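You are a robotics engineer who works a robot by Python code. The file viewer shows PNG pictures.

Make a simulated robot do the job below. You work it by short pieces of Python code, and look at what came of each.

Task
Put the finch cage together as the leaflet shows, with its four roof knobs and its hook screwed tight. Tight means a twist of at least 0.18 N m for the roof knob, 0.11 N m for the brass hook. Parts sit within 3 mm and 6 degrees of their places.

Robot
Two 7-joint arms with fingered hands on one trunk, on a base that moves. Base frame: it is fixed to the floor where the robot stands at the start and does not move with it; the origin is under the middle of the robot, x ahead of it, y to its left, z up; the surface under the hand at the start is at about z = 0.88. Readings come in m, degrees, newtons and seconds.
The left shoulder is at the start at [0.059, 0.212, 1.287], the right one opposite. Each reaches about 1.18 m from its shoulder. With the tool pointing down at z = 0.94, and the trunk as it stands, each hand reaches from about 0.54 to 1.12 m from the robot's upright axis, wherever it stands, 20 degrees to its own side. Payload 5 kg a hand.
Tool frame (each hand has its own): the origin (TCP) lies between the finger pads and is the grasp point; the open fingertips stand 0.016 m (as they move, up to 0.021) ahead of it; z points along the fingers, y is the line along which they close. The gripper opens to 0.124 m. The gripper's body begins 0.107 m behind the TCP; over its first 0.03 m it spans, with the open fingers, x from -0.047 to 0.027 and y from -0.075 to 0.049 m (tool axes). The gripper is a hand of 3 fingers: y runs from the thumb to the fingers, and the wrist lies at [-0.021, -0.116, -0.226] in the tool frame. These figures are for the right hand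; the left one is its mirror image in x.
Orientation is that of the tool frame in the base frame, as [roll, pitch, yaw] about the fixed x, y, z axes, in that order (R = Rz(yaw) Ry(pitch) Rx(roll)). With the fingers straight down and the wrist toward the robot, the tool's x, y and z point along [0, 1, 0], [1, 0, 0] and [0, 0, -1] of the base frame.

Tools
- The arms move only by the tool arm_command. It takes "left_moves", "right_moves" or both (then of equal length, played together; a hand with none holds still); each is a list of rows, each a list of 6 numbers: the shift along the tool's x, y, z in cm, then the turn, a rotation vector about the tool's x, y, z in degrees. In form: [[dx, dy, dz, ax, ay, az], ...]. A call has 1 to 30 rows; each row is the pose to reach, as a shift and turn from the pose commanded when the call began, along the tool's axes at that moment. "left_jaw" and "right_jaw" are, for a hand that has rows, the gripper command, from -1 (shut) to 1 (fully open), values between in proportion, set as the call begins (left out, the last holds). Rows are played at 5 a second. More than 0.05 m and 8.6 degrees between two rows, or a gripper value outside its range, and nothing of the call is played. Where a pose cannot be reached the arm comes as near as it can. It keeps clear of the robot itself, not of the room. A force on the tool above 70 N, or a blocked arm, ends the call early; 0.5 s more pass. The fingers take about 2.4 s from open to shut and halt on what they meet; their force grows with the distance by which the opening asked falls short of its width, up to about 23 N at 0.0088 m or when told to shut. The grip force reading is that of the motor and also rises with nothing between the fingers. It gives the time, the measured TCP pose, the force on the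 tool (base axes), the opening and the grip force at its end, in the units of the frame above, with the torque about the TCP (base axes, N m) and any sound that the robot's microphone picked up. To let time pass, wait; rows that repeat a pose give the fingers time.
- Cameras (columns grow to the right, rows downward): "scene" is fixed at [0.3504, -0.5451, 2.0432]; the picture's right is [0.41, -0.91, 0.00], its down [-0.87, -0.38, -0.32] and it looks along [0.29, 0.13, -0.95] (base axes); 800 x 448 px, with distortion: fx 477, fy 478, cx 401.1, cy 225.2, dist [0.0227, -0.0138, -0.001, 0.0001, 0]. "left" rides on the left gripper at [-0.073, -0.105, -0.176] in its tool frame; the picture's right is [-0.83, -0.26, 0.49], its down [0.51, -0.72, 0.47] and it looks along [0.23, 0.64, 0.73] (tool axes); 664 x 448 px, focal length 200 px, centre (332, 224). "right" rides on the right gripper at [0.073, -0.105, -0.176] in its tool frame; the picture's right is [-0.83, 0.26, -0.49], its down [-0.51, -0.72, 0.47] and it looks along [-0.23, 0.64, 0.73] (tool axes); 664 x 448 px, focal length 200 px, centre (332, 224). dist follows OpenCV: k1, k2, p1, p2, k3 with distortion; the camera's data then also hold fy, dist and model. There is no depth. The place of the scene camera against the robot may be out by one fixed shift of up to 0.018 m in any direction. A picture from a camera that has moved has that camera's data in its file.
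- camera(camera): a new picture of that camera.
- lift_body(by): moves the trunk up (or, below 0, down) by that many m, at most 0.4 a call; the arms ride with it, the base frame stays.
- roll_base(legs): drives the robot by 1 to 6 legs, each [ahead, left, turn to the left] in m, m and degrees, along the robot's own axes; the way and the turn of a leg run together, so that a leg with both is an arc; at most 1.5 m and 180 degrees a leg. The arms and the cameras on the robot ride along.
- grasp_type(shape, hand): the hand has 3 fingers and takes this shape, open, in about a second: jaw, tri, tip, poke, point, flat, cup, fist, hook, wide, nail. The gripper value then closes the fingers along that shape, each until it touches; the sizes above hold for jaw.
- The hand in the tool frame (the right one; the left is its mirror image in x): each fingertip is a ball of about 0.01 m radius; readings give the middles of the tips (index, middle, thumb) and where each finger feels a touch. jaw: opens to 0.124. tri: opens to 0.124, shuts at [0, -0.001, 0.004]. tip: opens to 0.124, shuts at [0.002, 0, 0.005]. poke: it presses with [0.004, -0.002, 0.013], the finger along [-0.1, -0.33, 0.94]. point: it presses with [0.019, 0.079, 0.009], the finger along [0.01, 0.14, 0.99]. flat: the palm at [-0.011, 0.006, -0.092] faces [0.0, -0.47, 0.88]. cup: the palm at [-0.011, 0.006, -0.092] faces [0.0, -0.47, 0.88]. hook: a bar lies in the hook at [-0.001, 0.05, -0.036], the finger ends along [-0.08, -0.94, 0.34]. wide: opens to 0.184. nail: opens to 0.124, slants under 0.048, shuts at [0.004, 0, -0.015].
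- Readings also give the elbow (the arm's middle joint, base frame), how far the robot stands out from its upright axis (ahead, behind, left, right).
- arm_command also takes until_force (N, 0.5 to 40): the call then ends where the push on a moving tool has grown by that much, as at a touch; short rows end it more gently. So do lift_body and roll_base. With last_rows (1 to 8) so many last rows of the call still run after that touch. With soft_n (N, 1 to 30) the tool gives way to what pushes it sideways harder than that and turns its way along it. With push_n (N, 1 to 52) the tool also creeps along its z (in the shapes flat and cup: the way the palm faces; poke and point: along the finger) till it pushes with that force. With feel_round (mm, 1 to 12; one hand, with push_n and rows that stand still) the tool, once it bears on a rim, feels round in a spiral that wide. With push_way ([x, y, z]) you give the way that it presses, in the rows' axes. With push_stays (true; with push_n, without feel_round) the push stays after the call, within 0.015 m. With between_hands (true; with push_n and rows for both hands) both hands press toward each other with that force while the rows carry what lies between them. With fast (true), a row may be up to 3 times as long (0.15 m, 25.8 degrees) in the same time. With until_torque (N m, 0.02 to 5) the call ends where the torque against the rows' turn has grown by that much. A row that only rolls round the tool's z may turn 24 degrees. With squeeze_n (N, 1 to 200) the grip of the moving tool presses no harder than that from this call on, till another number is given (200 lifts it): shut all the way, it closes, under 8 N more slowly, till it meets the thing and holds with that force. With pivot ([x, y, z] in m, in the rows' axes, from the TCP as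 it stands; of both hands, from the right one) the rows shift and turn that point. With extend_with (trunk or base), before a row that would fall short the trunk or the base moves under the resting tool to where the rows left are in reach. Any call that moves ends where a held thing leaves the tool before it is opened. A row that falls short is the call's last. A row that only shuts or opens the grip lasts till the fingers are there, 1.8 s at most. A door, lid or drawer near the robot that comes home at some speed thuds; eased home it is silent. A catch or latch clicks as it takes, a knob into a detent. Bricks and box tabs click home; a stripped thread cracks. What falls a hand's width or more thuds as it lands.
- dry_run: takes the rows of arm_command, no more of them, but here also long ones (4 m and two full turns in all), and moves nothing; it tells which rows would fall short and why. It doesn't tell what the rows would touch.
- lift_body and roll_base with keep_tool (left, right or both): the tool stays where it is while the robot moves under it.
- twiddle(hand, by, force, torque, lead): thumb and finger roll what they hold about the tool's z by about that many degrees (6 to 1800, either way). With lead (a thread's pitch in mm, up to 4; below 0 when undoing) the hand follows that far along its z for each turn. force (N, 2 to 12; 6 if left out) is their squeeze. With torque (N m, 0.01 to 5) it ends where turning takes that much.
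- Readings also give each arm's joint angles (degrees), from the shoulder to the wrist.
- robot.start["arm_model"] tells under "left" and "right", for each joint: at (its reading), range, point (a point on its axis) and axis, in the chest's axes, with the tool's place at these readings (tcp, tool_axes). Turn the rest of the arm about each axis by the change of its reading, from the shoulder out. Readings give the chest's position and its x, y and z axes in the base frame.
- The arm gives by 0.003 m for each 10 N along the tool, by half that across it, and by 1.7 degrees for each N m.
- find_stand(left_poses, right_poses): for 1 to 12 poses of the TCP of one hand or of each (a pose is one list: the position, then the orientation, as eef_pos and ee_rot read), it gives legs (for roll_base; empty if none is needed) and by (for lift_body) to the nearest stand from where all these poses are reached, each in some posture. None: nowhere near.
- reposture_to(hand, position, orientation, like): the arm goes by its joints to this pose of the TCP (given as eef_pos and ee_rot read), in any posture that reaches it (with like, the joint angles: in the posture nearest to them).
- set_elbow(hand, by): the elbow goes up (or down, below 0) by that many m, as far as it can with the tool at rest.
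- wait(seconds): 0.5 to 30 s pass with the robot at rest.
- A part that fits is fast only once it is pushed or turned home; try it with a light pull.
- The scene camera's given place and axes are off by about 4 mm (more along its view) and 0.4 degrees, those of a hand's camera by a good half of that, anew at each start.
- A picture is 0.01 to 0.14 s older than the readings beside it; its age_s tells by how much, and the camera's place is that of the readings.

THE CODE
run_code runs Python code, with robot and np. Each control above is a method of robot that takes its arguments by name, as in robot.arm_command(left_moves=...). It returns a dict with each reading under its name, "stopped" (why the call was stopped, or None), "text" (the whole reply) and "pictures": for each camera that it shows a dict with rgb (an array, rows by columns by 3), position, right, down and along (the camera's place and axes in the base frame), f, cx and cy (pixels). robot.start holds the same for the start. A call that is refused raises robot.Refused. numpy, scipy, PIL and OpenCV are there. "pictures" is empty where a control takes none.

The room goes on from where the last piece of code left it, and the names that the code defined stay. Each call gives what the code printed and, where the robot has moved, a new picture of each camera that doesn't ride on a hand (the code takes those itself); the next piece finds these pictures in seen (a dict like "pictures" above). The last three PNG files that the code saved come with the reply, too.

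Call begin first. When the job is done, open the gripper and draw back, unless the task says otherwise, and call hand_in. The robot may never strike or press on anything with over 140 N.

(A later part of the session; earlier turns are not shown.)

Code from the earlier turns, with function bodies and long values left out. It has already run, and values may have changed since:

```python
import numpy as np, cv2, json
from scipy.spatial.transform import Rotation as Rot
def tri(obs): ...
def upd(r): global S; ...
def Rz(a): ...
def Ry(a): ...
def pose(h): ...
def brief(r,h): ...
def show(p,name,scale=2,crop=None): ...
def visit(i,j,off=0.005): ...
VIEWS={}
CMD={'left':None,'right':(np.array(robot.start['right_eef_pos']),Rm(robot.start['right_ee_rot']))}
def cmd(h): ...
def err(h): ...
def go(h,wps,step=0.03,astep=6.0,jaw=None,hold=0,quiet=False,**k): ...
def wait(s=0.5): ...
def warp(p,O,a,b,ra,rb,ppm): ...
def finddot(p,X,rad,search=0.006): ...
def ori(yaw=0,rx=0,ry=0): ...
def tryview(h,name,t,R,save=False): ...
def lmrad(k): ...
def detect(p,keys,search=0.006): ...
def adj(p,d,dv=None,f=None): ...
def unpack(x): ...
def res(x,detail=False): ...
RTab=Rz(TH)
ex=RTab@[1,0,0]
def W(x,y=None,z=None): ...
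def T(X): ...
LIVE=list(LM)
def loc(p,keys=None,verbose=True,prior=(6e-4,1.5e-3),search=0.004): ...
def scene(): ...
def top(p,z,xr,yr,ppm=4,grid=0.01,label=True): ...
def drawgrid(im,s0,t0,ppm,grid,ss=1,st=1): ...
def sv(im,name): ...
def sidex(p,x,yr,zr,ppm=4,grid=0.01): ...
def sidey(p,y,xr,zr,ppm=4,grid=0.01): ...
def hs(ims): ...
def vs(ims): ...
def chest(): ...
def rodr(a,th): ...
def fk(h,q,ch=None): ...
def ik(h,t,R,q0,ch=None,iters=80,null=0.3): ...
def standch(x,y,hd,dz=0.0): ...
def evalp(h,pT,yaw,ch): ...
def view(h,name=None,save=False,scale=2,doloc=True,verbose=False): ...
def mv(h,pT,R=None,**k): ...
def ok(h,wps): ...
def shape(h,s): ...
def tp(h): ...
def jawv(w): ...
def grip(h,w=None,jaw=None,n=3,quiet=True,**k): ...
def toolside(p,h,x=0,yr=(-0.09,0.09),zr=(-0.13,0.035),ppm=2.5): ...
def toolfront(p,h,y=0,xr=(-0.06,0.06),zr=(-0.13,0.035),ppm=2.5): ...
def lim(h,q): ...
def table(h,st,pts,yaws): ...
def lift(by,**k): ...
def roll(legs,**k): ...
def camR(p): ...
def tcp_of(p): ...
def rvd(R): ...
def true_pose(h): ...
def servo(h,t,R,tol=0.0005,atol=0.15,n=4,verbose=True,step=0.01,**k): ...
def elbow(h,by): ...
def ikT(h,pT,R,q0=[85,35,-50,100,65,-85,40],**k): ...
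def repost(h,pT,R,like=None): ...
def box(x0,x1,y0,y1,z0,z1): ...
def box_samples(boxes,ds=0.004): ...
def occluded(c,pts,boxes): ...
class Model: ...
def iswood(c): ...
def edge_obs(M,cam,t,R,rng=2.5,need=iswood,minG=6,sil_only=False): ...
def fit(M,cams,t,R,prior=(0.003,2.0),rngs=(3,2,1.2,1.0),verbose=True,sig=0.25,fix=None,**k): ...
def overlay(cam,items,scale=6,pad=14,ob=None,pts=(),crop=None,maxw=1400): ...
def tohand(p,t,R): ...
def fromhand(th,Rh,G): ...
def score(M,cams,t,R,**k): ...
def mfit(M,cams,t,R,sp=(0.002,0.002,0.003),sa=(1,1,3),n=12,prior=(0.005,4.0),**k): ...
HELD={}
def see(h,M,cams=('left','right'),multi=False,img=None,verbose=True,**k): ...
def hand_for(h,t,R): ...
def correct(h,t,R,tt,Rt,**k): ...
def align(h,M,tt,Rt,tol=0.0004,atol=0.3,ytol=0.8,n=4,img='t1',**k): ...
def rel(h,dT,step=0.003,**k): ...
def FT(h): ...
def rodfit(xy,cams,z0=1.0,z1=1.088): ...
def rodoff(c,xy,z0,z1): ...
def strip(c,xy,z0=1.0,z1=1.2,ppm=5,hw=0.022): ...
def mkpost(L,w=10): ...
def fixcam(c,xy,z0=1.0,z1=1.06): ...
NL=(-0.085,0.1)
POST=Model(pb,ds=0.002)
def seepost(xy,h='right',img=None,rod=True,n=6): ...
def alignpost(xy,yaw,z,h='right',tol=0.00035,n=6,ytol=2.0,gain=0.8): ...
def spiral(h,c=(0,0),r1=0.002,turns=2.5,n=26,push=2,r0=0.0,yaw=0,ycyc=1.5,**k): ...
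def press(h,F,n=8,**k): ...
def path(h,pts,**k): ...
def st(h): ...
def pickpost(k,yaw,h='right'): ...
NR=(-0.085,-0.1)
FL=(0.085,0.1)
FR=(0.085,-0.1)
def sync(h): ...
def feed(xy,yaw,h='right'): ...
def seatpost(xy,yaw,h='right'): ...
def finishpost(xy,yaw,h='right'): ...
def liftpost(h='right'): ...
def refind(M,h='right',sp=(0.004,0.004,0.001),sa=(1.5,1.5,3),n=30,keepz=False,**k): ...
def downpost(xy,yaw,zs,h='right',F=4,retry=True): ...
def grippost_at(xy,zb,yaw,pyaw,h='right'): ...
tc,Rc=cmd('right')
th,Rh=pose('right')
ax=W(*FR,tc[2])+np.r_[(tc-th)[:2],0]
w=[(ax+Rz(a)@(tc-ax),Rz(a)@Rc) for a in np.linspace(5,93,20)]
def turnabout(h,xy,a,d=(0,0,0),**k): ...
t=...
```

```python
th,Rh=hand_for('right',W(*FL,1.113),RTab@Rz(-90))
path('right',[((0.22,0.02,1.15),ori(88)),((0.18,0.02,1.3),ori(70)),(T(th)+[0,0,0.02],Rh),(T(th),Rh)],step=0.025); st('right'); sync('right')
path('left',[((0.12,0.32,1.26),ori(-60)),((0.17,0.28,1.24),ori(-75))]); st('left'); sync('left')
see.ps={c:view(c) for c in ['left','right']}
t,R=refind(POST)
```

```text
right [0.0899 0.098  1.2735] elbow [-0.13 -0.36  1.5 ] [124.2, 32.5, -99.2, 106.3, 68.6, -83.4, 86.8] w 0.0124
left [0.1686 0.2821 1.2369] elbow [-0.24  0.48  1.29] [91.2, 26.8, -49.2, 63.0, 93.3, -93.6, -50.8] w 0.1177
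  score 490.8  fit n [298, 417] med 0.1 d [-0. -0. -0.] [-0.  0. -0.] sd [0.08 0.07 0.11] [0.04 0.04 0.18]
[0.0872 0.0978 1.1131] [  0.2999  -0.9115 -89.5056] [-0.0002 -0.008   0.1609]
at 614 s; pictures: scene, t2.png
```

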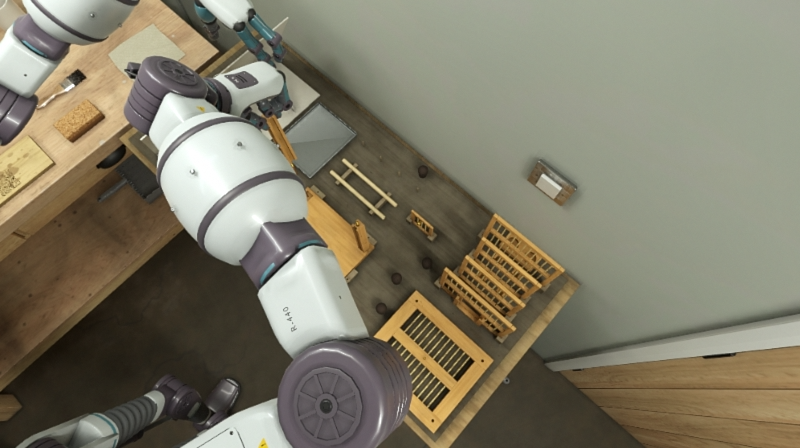

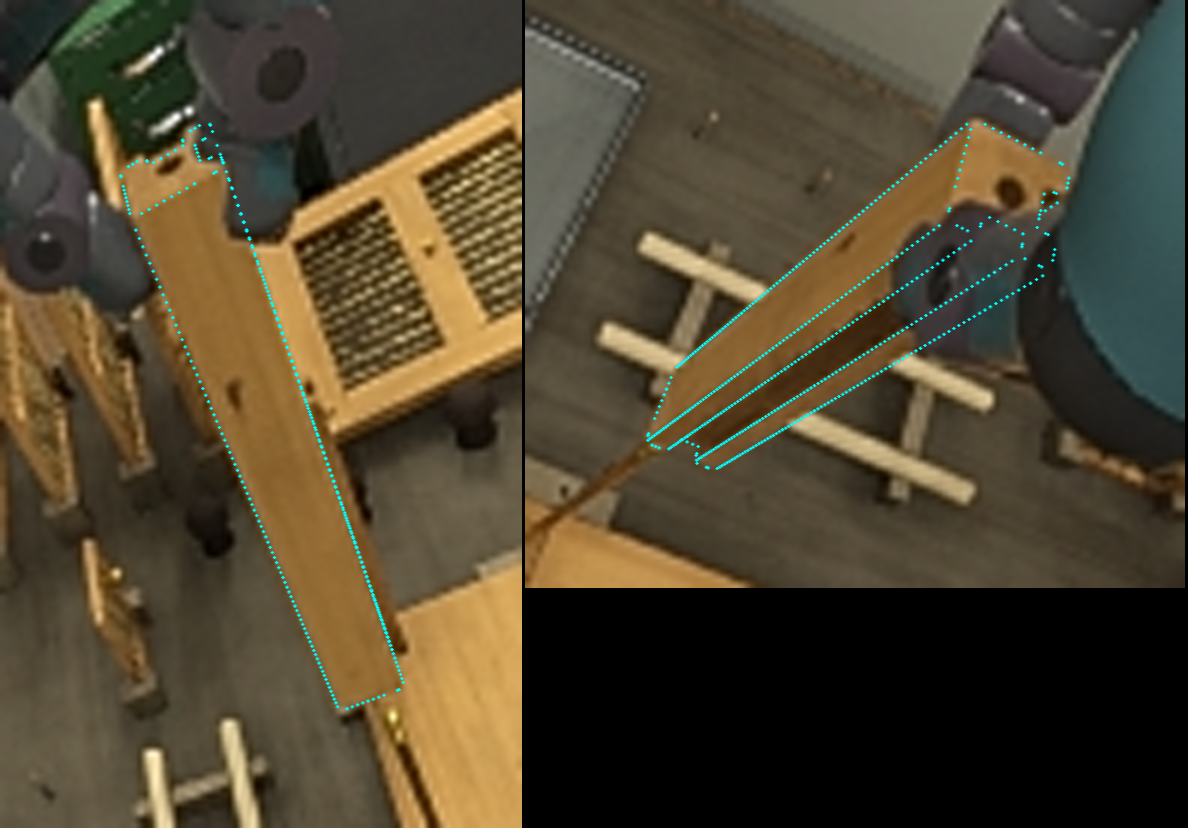

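```python
def seatpost(xy,yaw,h='right'):
    if not downpost(xy,yaw,[1.03,0.97,0.915],h=h): return False
    downpost(xy,yaw,[0.898],h=h,F=3,retry=False)
    t,R=seepost(xy,h,rod=False,img='t1')
    spiral(h,np.array(xy)-T(t)[:2],0.0012,yaw=2)
    t,R=seepost(xy,h,rod=False,img='t1'); return t[2]<0.9052
if feed(FL,-90): print(seatpost(FL,-90))
```

```text
post [   2.4   -2.3 1113.2] [  0.28  -0.97 -89.54] inhand [ -0.5  -7.8 160.9] [ -2.     0.5  -87.96] 250
  post [  -1.8    0.4 1100.7] [ -0.15  -0.29 -90.51] inhand [ -0.3  -7.6 160.9] [ -1.9   -0.05 -88.47] 248
  post [  -1.    -0.1 1099.5] [ -0.56   0.34 -89.29] inhand [ -0.5  -8.4 160.9] [ -2.36   0.58 -87.26] 225
   rod not used -0.05 5.7
  post [   0.2   -1.7 1099. ] [  0.29  -0.2  -90.67] inhand [ -1.2  -8.3 160.9] [ -2.35   0.69 -87.89] 218
  post [   0.7    0.3 1097.6] [  0.26  -0.25 -90.51] inhand [ -0.5  -8.6 160.9] [ -2.29   0.59 -87.75] 220
   rod not used -0.8 5.8
  post [   0.     0.5 1084. ] [  0.29  -0.74 -90.94] inhand [ -1.3  -8.3 160.9] [ -2.28   0.16 -88.19] 233
  post [  -0.5    1.  1084.1] [  0.32  -0.46 -90.92] inhand [ -0.8  -9.  160.9] [ -2.28   0.44 -88.17] 231
  z 1.03 F [ 0.1  0.2 -0. ] [0.02, -0.02, 0.0]
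  post [  -0.5   -0.2 1030.4] [ -0.14   0.4  -89.41] inhand [ -0.4  -9.1 160.9] [ -2.26   0.63 -87.6 ] 256
  z 0.97 F [-0.1  0.4 -0.3] [-0.02, -0.01, 0.02]
  post [ -0.5  -0.5 970. ] [ -0.39  -0.14 -90.2 ] inhand [ -0.7  -9.5 160.9] [ -2.48   0.56 -87.65] 254
  z 0.915 F [-0.2  0.  -0.4] [-0.04, 0.02, -0.01]
  post [ -1.5   0.2 914.9] [  0.12   0.34 -89.74] inhand [ -1.4  -9.2 160.9] [ -2.64   0.57 -87.19] 225
t=653.9 stop=stopped in row 4 (right hand): the force on the tool changed by as much as was asked; the commanded pose now lies on the row's line, as far along as the tool got pos=[0.6642, -0.1341, 1.0701] rot=[177.8, -1.2, 69.0] F=[-0.9, -1.7, -1.0] T=[-0.01, 0.05, -0.01] w=0.013 gf=23.3
   > right_touch: [[0.007, 0.0065, 0.0039], -, [0.0019, -0.0117, 0.0007]]
   > right joints allow a turn about the tool's z of: [90.0, -200.0]
   > stopped in row 4 (right hand): the force on the tool changed by as much as was asked; the commanded pose now lies on the row's line, as far along as the tool got
   err [-3.9  1.2 11.7] [ 0.21  0.13 -0.31]
  z 0.898 F [-0.3 -1.9 -1. ] [-0.01, 0.05, -0.01]
  post [  0.    1.1 909.5] [  0.01   0.51 -82.93] inhand [  0.5 -10.1 160.9] [ -2.62   1.39 -80.4 ] 192
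t=661.5 stop=None pos=[0.6648, -0.1356, 1.0681] rot=[177.7, -0.8, 69.1] F=[0.3, 0.1, -0.7] T=[0.02, 0.04, 0.0] w=0.0138 gf=23.0
   > left_mean force: [-0.18, 0.08, -0.29]
   > right_mean force: [-0.25, 0.52, 1.82]
   > right_touch: [[0.0041, 0.0057, 0.0043], -, [0.0029, -0.0123, 0.0016]]
   > right joints allow a turn about the tool's z of: [90.0, -200.0]
  sank 2.0
  post [ -1.6   0.4 907.2] [ -0.02  -0.09 -91.8 ] inhand [  0.4 -11.2 160.9] [ -2.66   0.78 -89.36] 274
False
at 662 s; pictures: scene, t1.png
```

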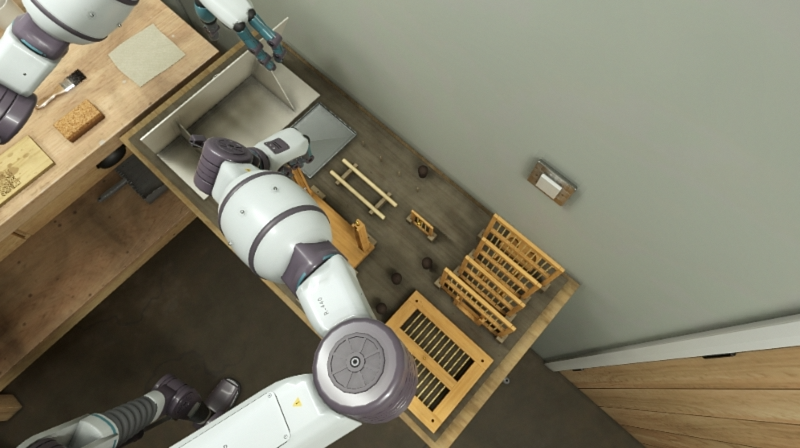

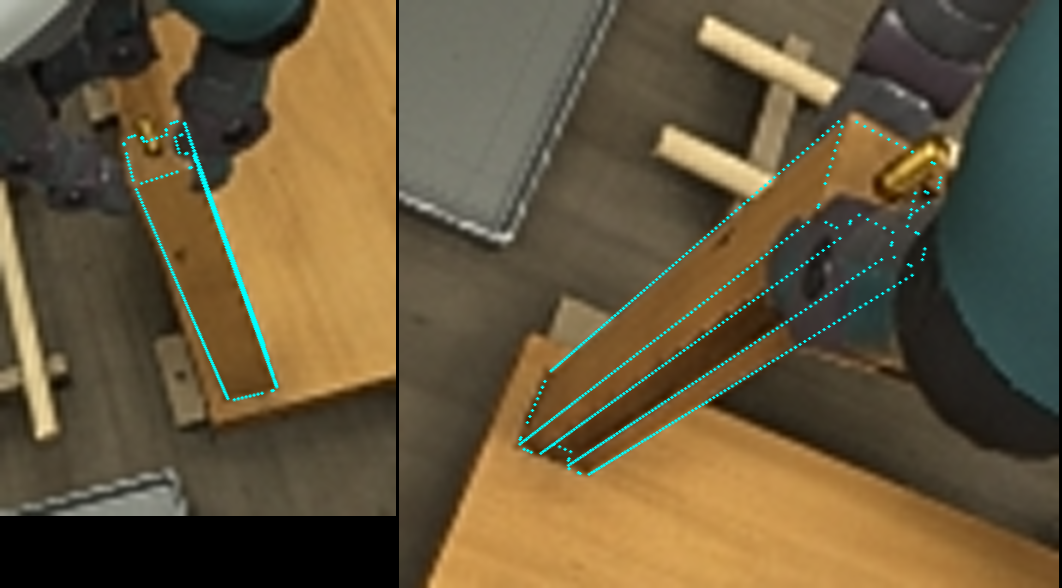

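```python
tc,Rc=cmd('right'); go('right',[(tc+[0,0,0.002]+ex*0.0005,RTab@Ry(-0.45)@Rz(1.8)@RTab.T@Rc)],hold=3,quiet=True); print(FT('right'))
t,R=seepost(FL,rod=False,img='t1')
spiral('right',(0,0),0.001,yaw=2,push=2)
t,R=seepost(FL,rod=False,img='t1')
```

```text
[-0.1  0.7 -0.3]
  post [  0.4  -0.8 909.2] [  0.26   0.12 -89.24] inhand [ -0.9  -9.5 160.9] [ -2.47   1.01 -88.27] 222
t=672.5 stop=None pos=[0.6654, -0.1346, 1.0675] rot=[177.6, -1.3, 71.2] F=[1.0, 0.0, 1.8] T=[0.03, -0.03, 0.0] w=0.0136 gf=23.0
   > left_mean force: [-0.04, -0.08, 0.18]
   > right_mean force: [0.55, 0.06, 1.28]
   > right_touch: [[0.0032, 0.0062, 0.004], -, [0.0013, -0.0121, 0.0014]]
   > right joints allow a turn about the tool's z of: [90.0, -200.0]
  sank 2.3
  post [  0.   -0.8 906.8] [  0.08   0.14 -88.17] inhand [ -1.7 -10.3 160.9] [ -2.83   0.99 -87.77] 223
at 673 s; pictures: scene, t1.png
```

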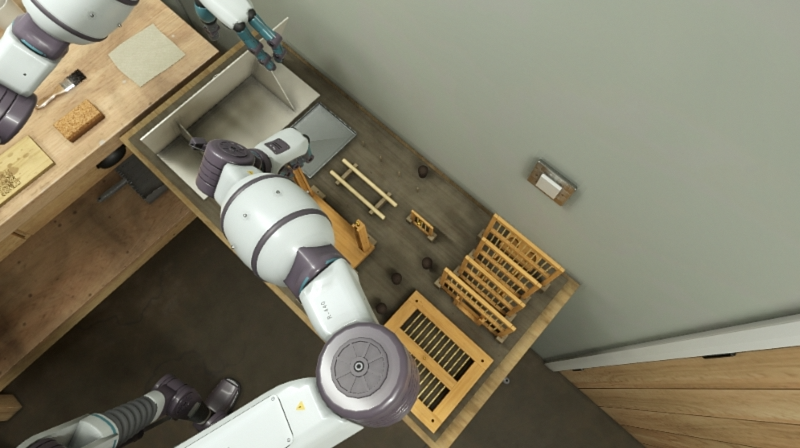

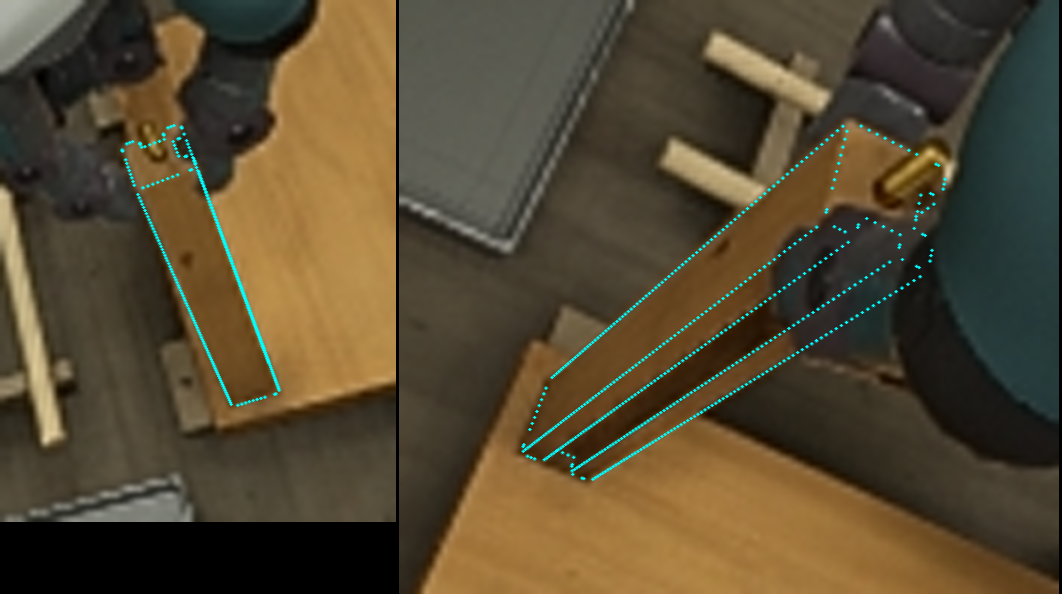

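```python
def cone(h,amp=1.0,turns=2.5,n=26,push=1.5,yaw=2,y0=0,**k):
    tc,Rc=cmd(h); rows=[]
    for i in range(n+3):
        s=i/(n-1); a=2*np.pi*turns*s; r=amp*min(1,0.3+s) if i<n else 0; y=y0+(yaw*np.sin(2*np.pi*1.5*s) if i<n else 0)
        rows.append([0,0,0]+[float(x) for x in Rc.T@[r*np.cos(a),r*np.sin(a),y]])
    z0=pose(h)[0][2]
    r=upd(robot.arm_command(**{h+'_moves':rows},push_n=push,push_way=[float(x) for x in Rc.T@[0,0,-1]],**k)); CMD[h]=None; brief(r,h)
    print('  sank',round((z0-pose(h)[0][2])*1000,1)); return r
cone('right',1.0,y0=-1.3)
t,R=seepost(FL,rod=False,img='t1')
```

```text
t=681.0 stop=None pos=[0.6656, -0.1351, 1.0673] rot=[177.1, -0.9, 69.8] F=[-0.3, 0.2, 1.2] T=[0.05, -0.02, 0.01] w=0.0127 gf=23.2
   > left_mean force: [-0.3, 0.01, 0.3]
   > right_mean force: [-0.28, 0.22, 1.68]
   > right_touch: [[0.0022, 0.0061, 0.0038], -, [0.0012, -0.0128, 0.001]]
   > right joints allow a turn about the tool's z of: [90.0, -200.0]
  sank 0.2
  post [ -0.3  -1.3 907.1] [ -0.3    0.25 -89.67] inhand [ -1.3 -12.  160.9] [ -3.27   1.7  -87.84] 229
at 681 s; pictures: scene, t1.png
```

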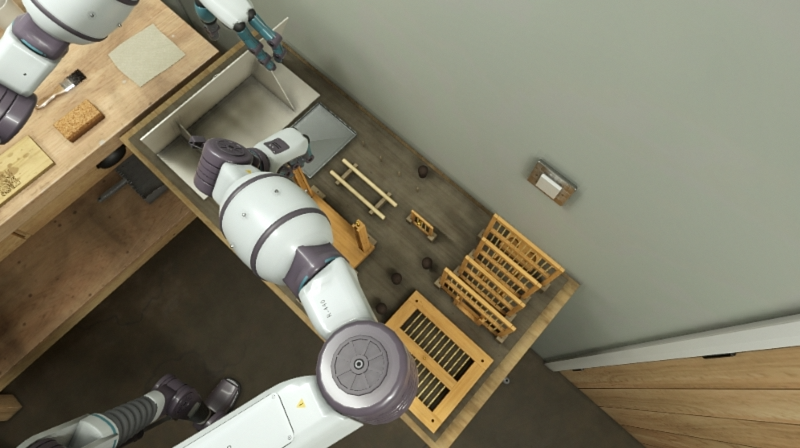

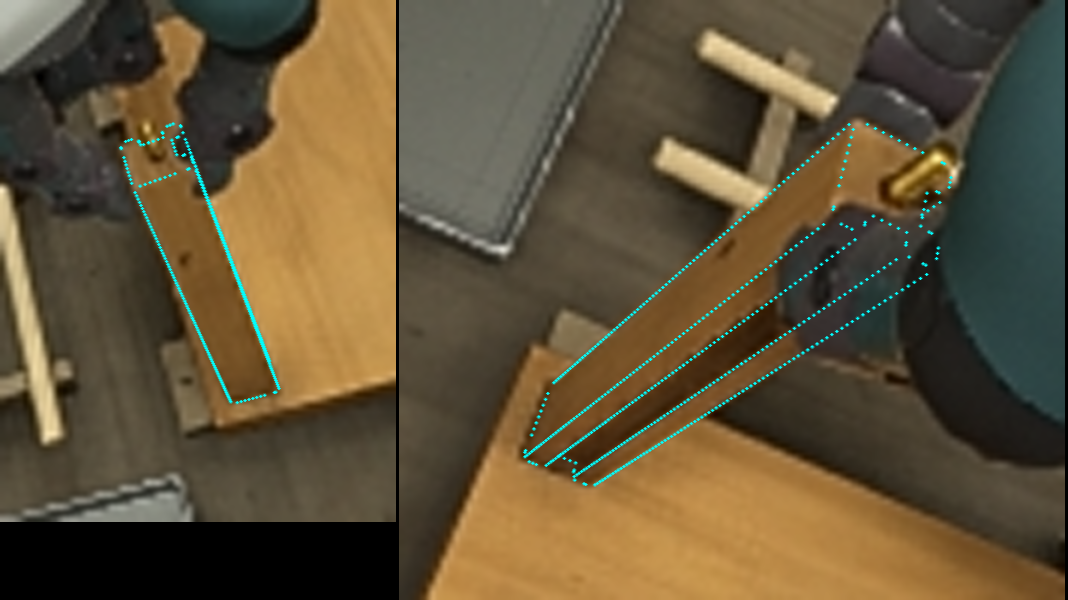

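```python
def footfix(xy,yaw,h='right',tries=4):
    for a in range(tries):
        rel(h,(0,0,0.002),hold=2,quiet=True)
        for i in range(3):
            t,R=seepost(xy,h,rod=False,img='t1'); e=np.array(xy)-T(t)[:2]; dy=(rvd(RTab@Rz(yaw)@R.T))[2]
            if np.linalg.norm(e)<0.0004 and abs(dy)<1: break
            tc,Rc=cmd(h); dR=Rot.from_rotvec(RTab@[e[1]/0.16,-e[0]/0.16,np.radians(dy)]).as_matrix()
            go(h,[(tc,dR@Rc)],hold=3,quiet=True)
        r=rel(h,(0,0,-0.01),step=0.0015,until_force=3,hold=2,quiet=True)
        t,R=seepost(xy,h,rod=False,img='t1')
        if t[2]<0.9052: return True
    return False
print(footfix(FL,-90))
```

```text
post [ -0.7  -1.1 908.7] [ -0.42   0.23 -89.71] inhand [ -1.2 -12.6 160.9] [ -3.34   1.65 -87.87] 225
  post [ -0.6  -0.1 908.3] [ -0.21   0.33 -89.49] inhand [ -2.3 -12.5 160.9] [ -3.64   1.24 -87.14] 232
  post [ -0.7  -0.1 907.9] [ -0.16   0.17 -89.93] inhand [ -2.4 -12.1 160.9] [ -3.54   1.05 -87.12] 222
t=693.3 stop=stopped in row 4 (right hand): the force on the tool changed by as much as was asked; the commanded pose now lies on the row's line, as far along as the tool got pos=[0.6648, -0.135, 1.0667] rot=[176.5, -1.6, 68.7] F=[-0.5, 0.1, 1.0] T=[0.01, 0.03, -0.04] w=0.0131 gf=23.0
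   > right_touch: [[0.0032, 0.0061, 0.0041], -, [0.0019, -0.0137, 0.0004]]
   > right joints allow a turn about the tool's z of: [90.0, -220.0]
   > stopped in row 4 (right hand): the force on the tool changed by as much as was asked; the commanded pose now lies on the row's line, as far along as the tool got
   err [-0.8  0.1  7.4] [ 0.25 -0.   -0.25]
  post [  0.4  -0.7 907.1] [  0.05   0.14 -89.93] inhand [ -2.4 -13.3 160.9] [ -4.02   1.6  -87.11] 223
  post [  0.7  -1.1 908.6] [ -0.06   0.06 -90.2 ] inhand [ -2.  -13.8 160.9] [ -3.97   1.48 -87.36] 217
  post [  0.7  -0.3 908.6] [  0.24   0.29 -90.35] inhand [ -2.3 -12.7 160.9] [ -3.73   1.12 -87.5 ] 213
  post [ -0.5   0.2 908.9] [  0.03   0.81 -89.61] inhand [ -3.  -12.7 160.9] [ -4.04   1.16 -87.27] 222
t=704.4 stop=stopped in row 7 (right hand): the force on the tool changed by as much as was asked; the commanded pose now lies on the row's line, as far along as the tool got pos=[0.6647, -0.1349, 1.0636] rot=[176.9, -2.0, 68.7] F=[-0.4, 0.3, 0.1] T=[-0.02, -0.01, -0.04] w=0.0131 gf=22.6
   > right_touch: [[0.0045, 0.0051, 0.0048], -, [0.0023, -0.013, 0.0009]]
   > right joints allow a turn about the tool's z of: [90.0, -220.0]
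   > stopped in row 7 (right hand): the force on the tool changed by as much as was asked; the commanded pose now lies on the row's line, as far along as the tool got
   err [-0.1  0.1  4.9] [ 0.04  0.09 -0.15]
  post [ -0.4   0.1 902.8] [  0.11   0.52 -90.23] inhand [ -2.2 -13.1 160.9] [ -3.84   1.39 -87.38] 221
True
at 705 s; pictures: scene, t1.png
```

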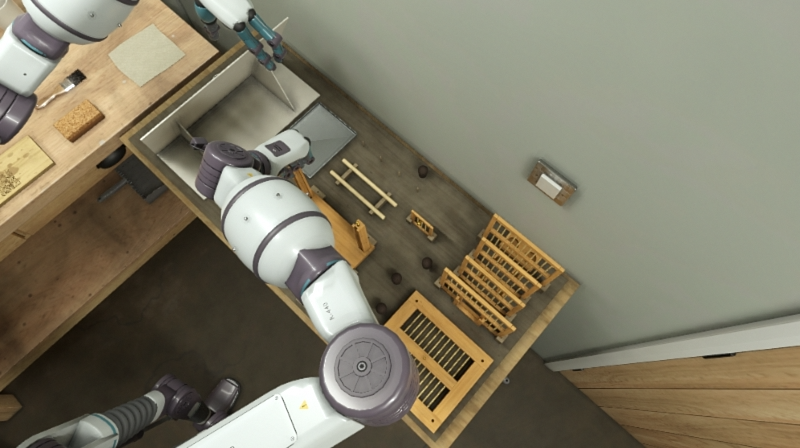

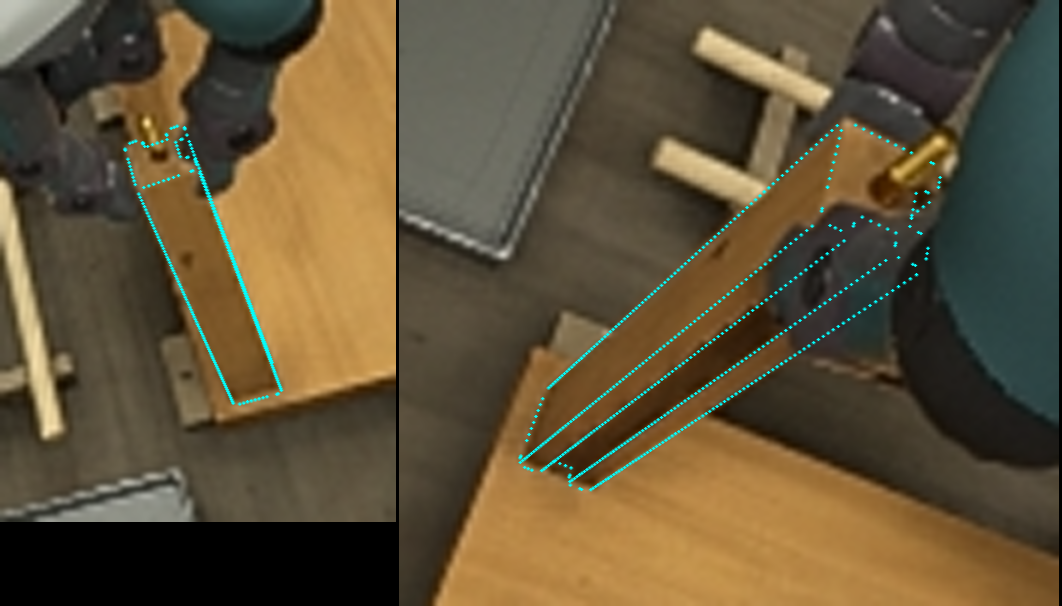

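```python
finishpost(FL,-90)
CV=[]
path('right',[((0.085,0.08,1.2),ori(0)),((0.06,-0.2,1.2),ori(30))]); sync('right'); CV.append(view('right','C1',True)); st('right')
CV.append(view('left','C2'))
path('right',[((0.1,-0.15,1.18),ori(60))]); sync('right'); CV.append(view('right','C3'))
path('right',[((0.06,-0.3,1.22),ori(30))]); sync('right'); CV.append(view('right','C4'))
path('left',[((0.1,0.15,1.22),ori(-50))]); sync('left'); CV.append(view('left','C5',True))
path('left',[((0.06,0.1,1.2),ori(-20))]); sync('left'); CV.append(view('left','C6'))
PY={NL:0,NR:90,FR:180,FL:-90}
PS={}
for xy,y in PY.items():
    t,R=fit(POST,CV,W(*xy,0.9033),RTab@Rz(y),rngs=(1.5,1,1),verbose=False); PS[xy]=(t,R); print(xy,np.round((T(t)-[*xy,0])*1000,1),np.round(rvd(RTab.T@R@Rz(-y)),2))
```

```text
t=708.6 stop=None pos=[0.6646, -0.1346, 1.0633] rot=[176.8, -2.0, 68.7] F=[0.2, 1.3, 6.2] T=[-0.02, 0.03, -0.01] w=0.013 gf=23.4
   > left_mean force: [-0.03, -0.11, 0.04]
   > right_mean force: [-0.04, 0.04, 5.03]
   > right_touch: [[0.0042, 0.0059, 0.0042], -, [0.0017, -0.012, 0.0011]]
   > right joints allow a turn about the tool's z of: [90.0, -220.0]
  sank 0.3
t=711.7 stop=None pos=[0.6649, -0.1363, 1.0631] rot=[176.9, -1.9, 68.7] F=[0.5, -0.1, -0.5] T=[-0.02, 0.0, -0.02] w=0.0362 gf=0.1
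   > left_mean force: [-0.09, -0.02, -0.13]
   > right_mean force: [2.78, -0.58, 1.68]
   > right joints allow a turn about the tool's z of: [90.0, -220.0]
  fit n [317, 435] med 0.1 d [ 0.2 -0.5  0.2] [-0.07  0.02  0.24] sd [0.09 0.09 0.19] [0.04 0.04 0.23]
seated [0.0845 0.0998 0.9035] [0.0171 0.0697 0.2438]
right [ 0.0611 -0.2002  1.2004] elbow [-0.32 -0.61  1.39] [119.8, 73.3, -99.2, 117.1, 81.1, -59.8, 27.7] w 0.0357
(-0.085, 0.1) [  0.2  -1.2 903.7] [-0.04  0.    1.01]
(-0.085, -0.1) [ -0.4  -0.3 903.6] [ 0.05  0.02 -0.74]
(0.085, -0.1) [ -0.3  -0.2 903.6] [-0.03 -0.04 -0.22]
(0.085, 0.1) [ -0.3  -0.4 903.5] [-0.02 -0.02  0.2 ]
at 729 s; pictures: scene, t2.png, C1.png, C5.png
```

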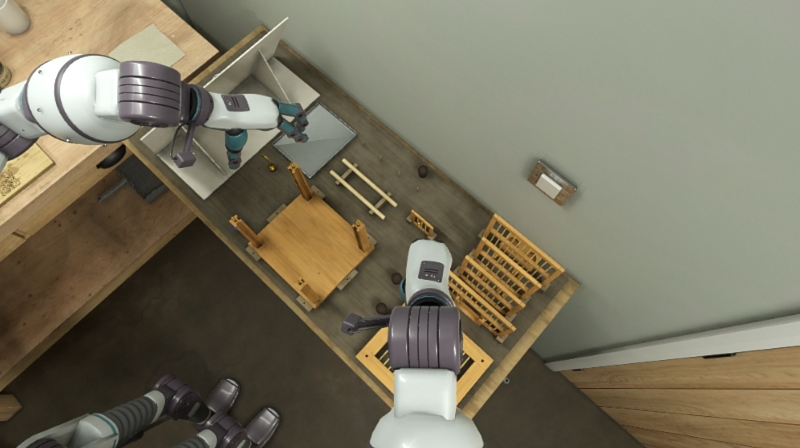

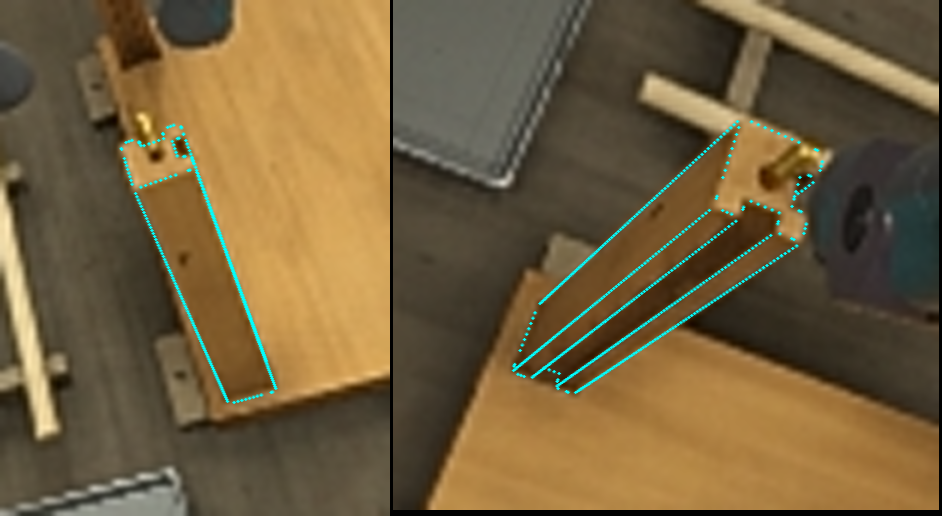

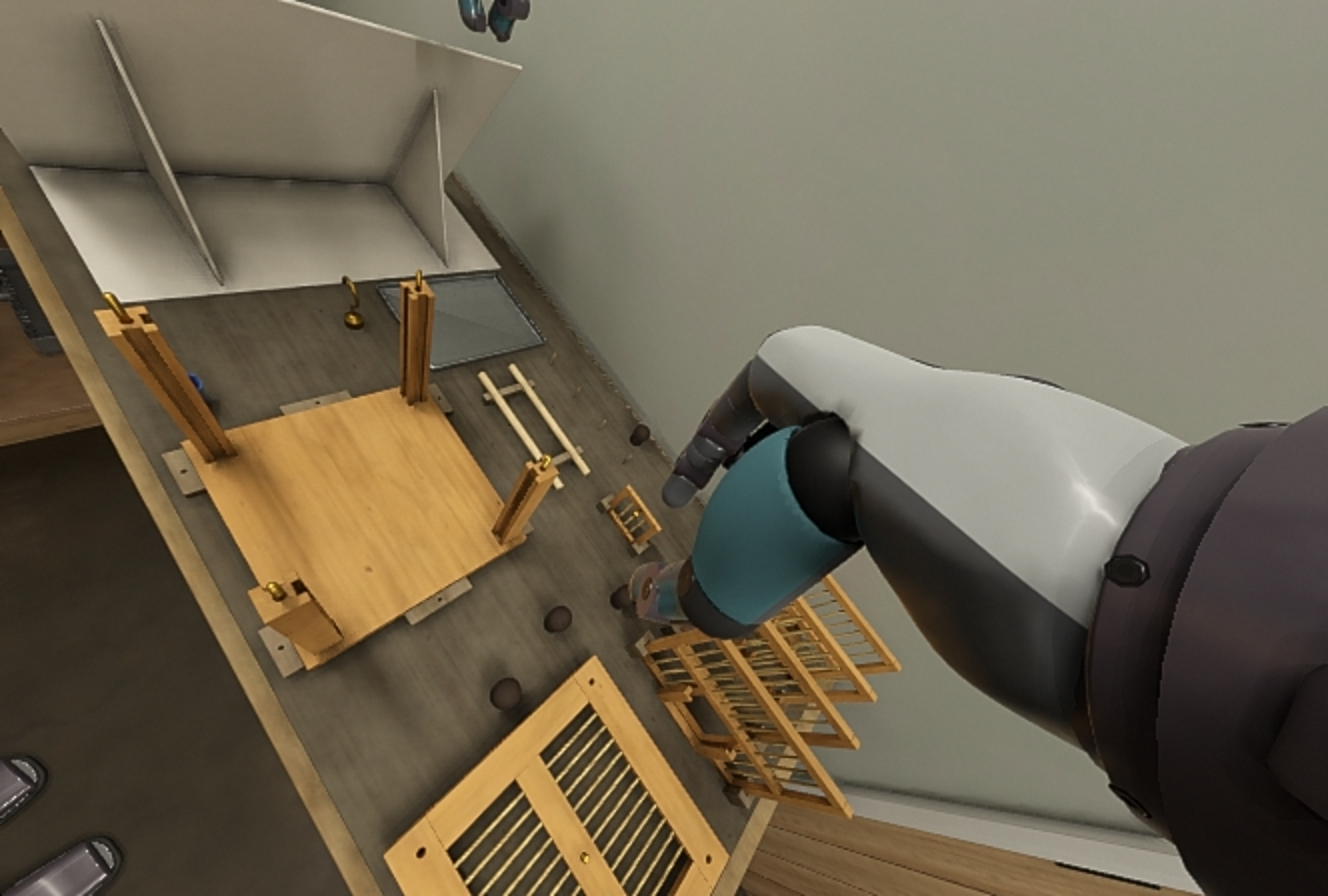

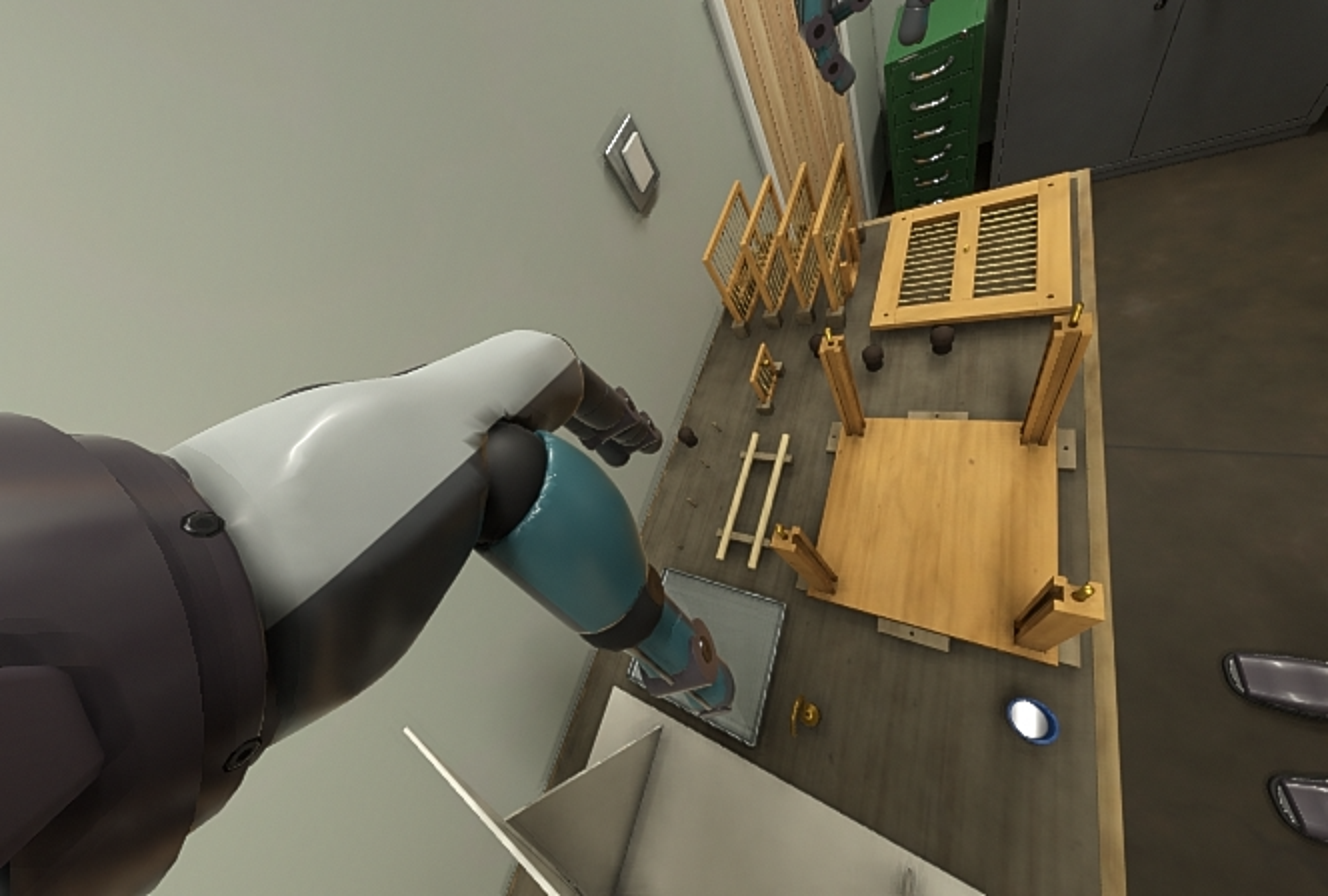

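```python
LIVE.remove('K')
path('left',[((0.0,0.33,1.28),ori(-30))]); sync('left')
path('right',[((0.2,-0.1,1.18),ori(30)),((0.25,0.05,1.1),ori(30)),((0.26,0.08,0.99),ori(30))]); sync('right'); st('right')
p1=view('right','T1',True,verbose=True)
path('right',[((0.27,0.1,0.97),ori(45,25,0))]); sync('right'); st('right')
p2=view('right','T2',True,verbose=True)
print(T(p1['position']),T(p2['position']))
```

```text
right [0.2599 0.0796 0.9907] elbow [-0.1  -0.33  1.32] [100.2, 29.8, -102.5, 75.6, 68.7, -44.1, 37.5] w 0.0356
loc: only 1
right [0.2684 0.0986 0.969 ] elbow [-0.13 -0.36  1.22] [84.3, 33.8, -83.8, 68.3, 105.0, -27.1, -13.2] w 0.0356
loc: only 1
[0.1332 0.0918 1.1642] [0.1431 0.0064 1.1192]
at 741 s; pictures: scene, T1.png, T2.png
```

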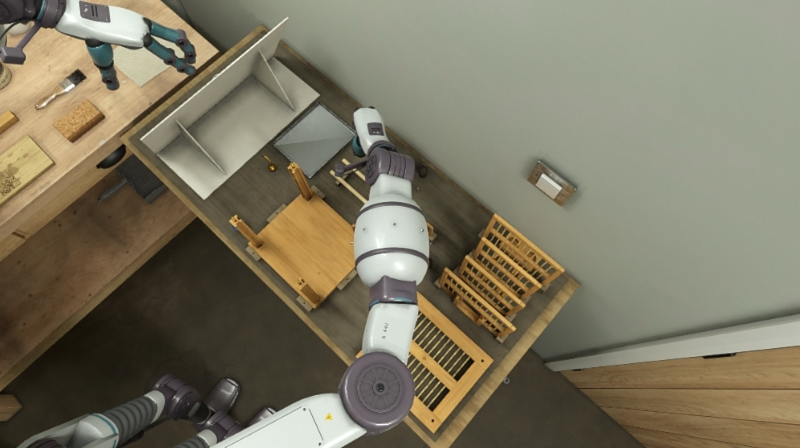

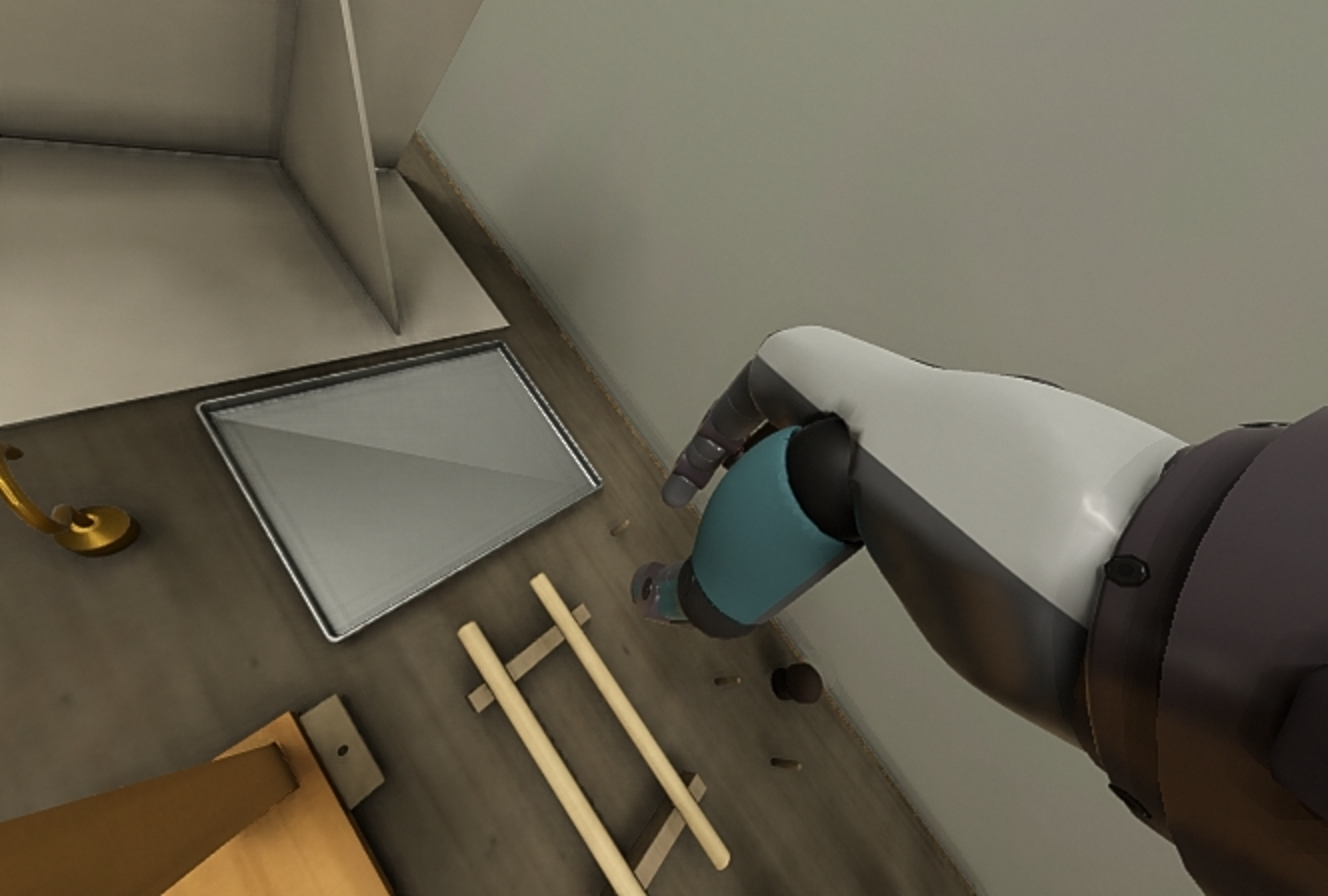

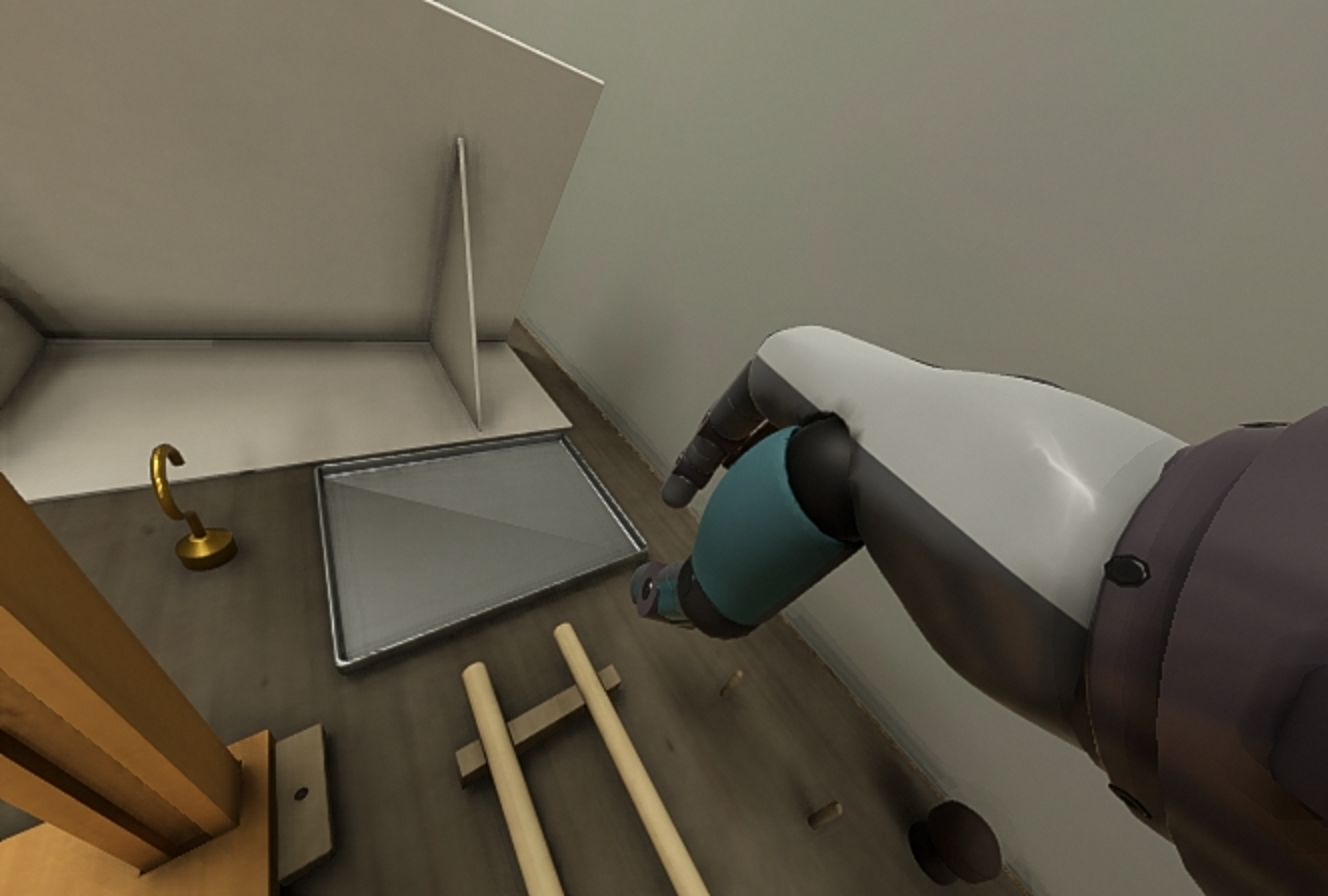

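```python
for a,b in [((333,641),(341,667)),((197,405),(316,467)),((501,341),(563,434)),((603,485),(648,551))]:
    X_,e=tri([(p1,a[0]/2,a[1]/2),(p2,b[0]/2,b[1]/2)]);print(T(X_),e)
show(p2,'t1',8,(150,290,260,345))
sv(vs([sidey(p2,0.1325,(0.115,0.31),(0.885,0.912),7,0.005),sidey(p2,0.2775,(0.115,0.31),(0.885,0.912),7,0.005),sidey(VIEWS['h'],0.1325,(0.115,0.31),(0.885,0.912),7,0.005)]),'t2')
sv(hs([top(p,0.9013,(0.115,0.31),(0.12,0.29),4) for p in [p1,p2]]),'t3')
```

```text
[0.1261 0.1347 0.9028] [0.2, 0.2]
[0.1259 0.275  0.9076] [0.4, 0.4]
[0.2978 0.2767 0.905 ] [0.0, 0.0]
[0.2992 0.1341 0.902 ] [0.6, 0.6]
at 741 s; pictures: t1.png, t2.png, t3.png
```

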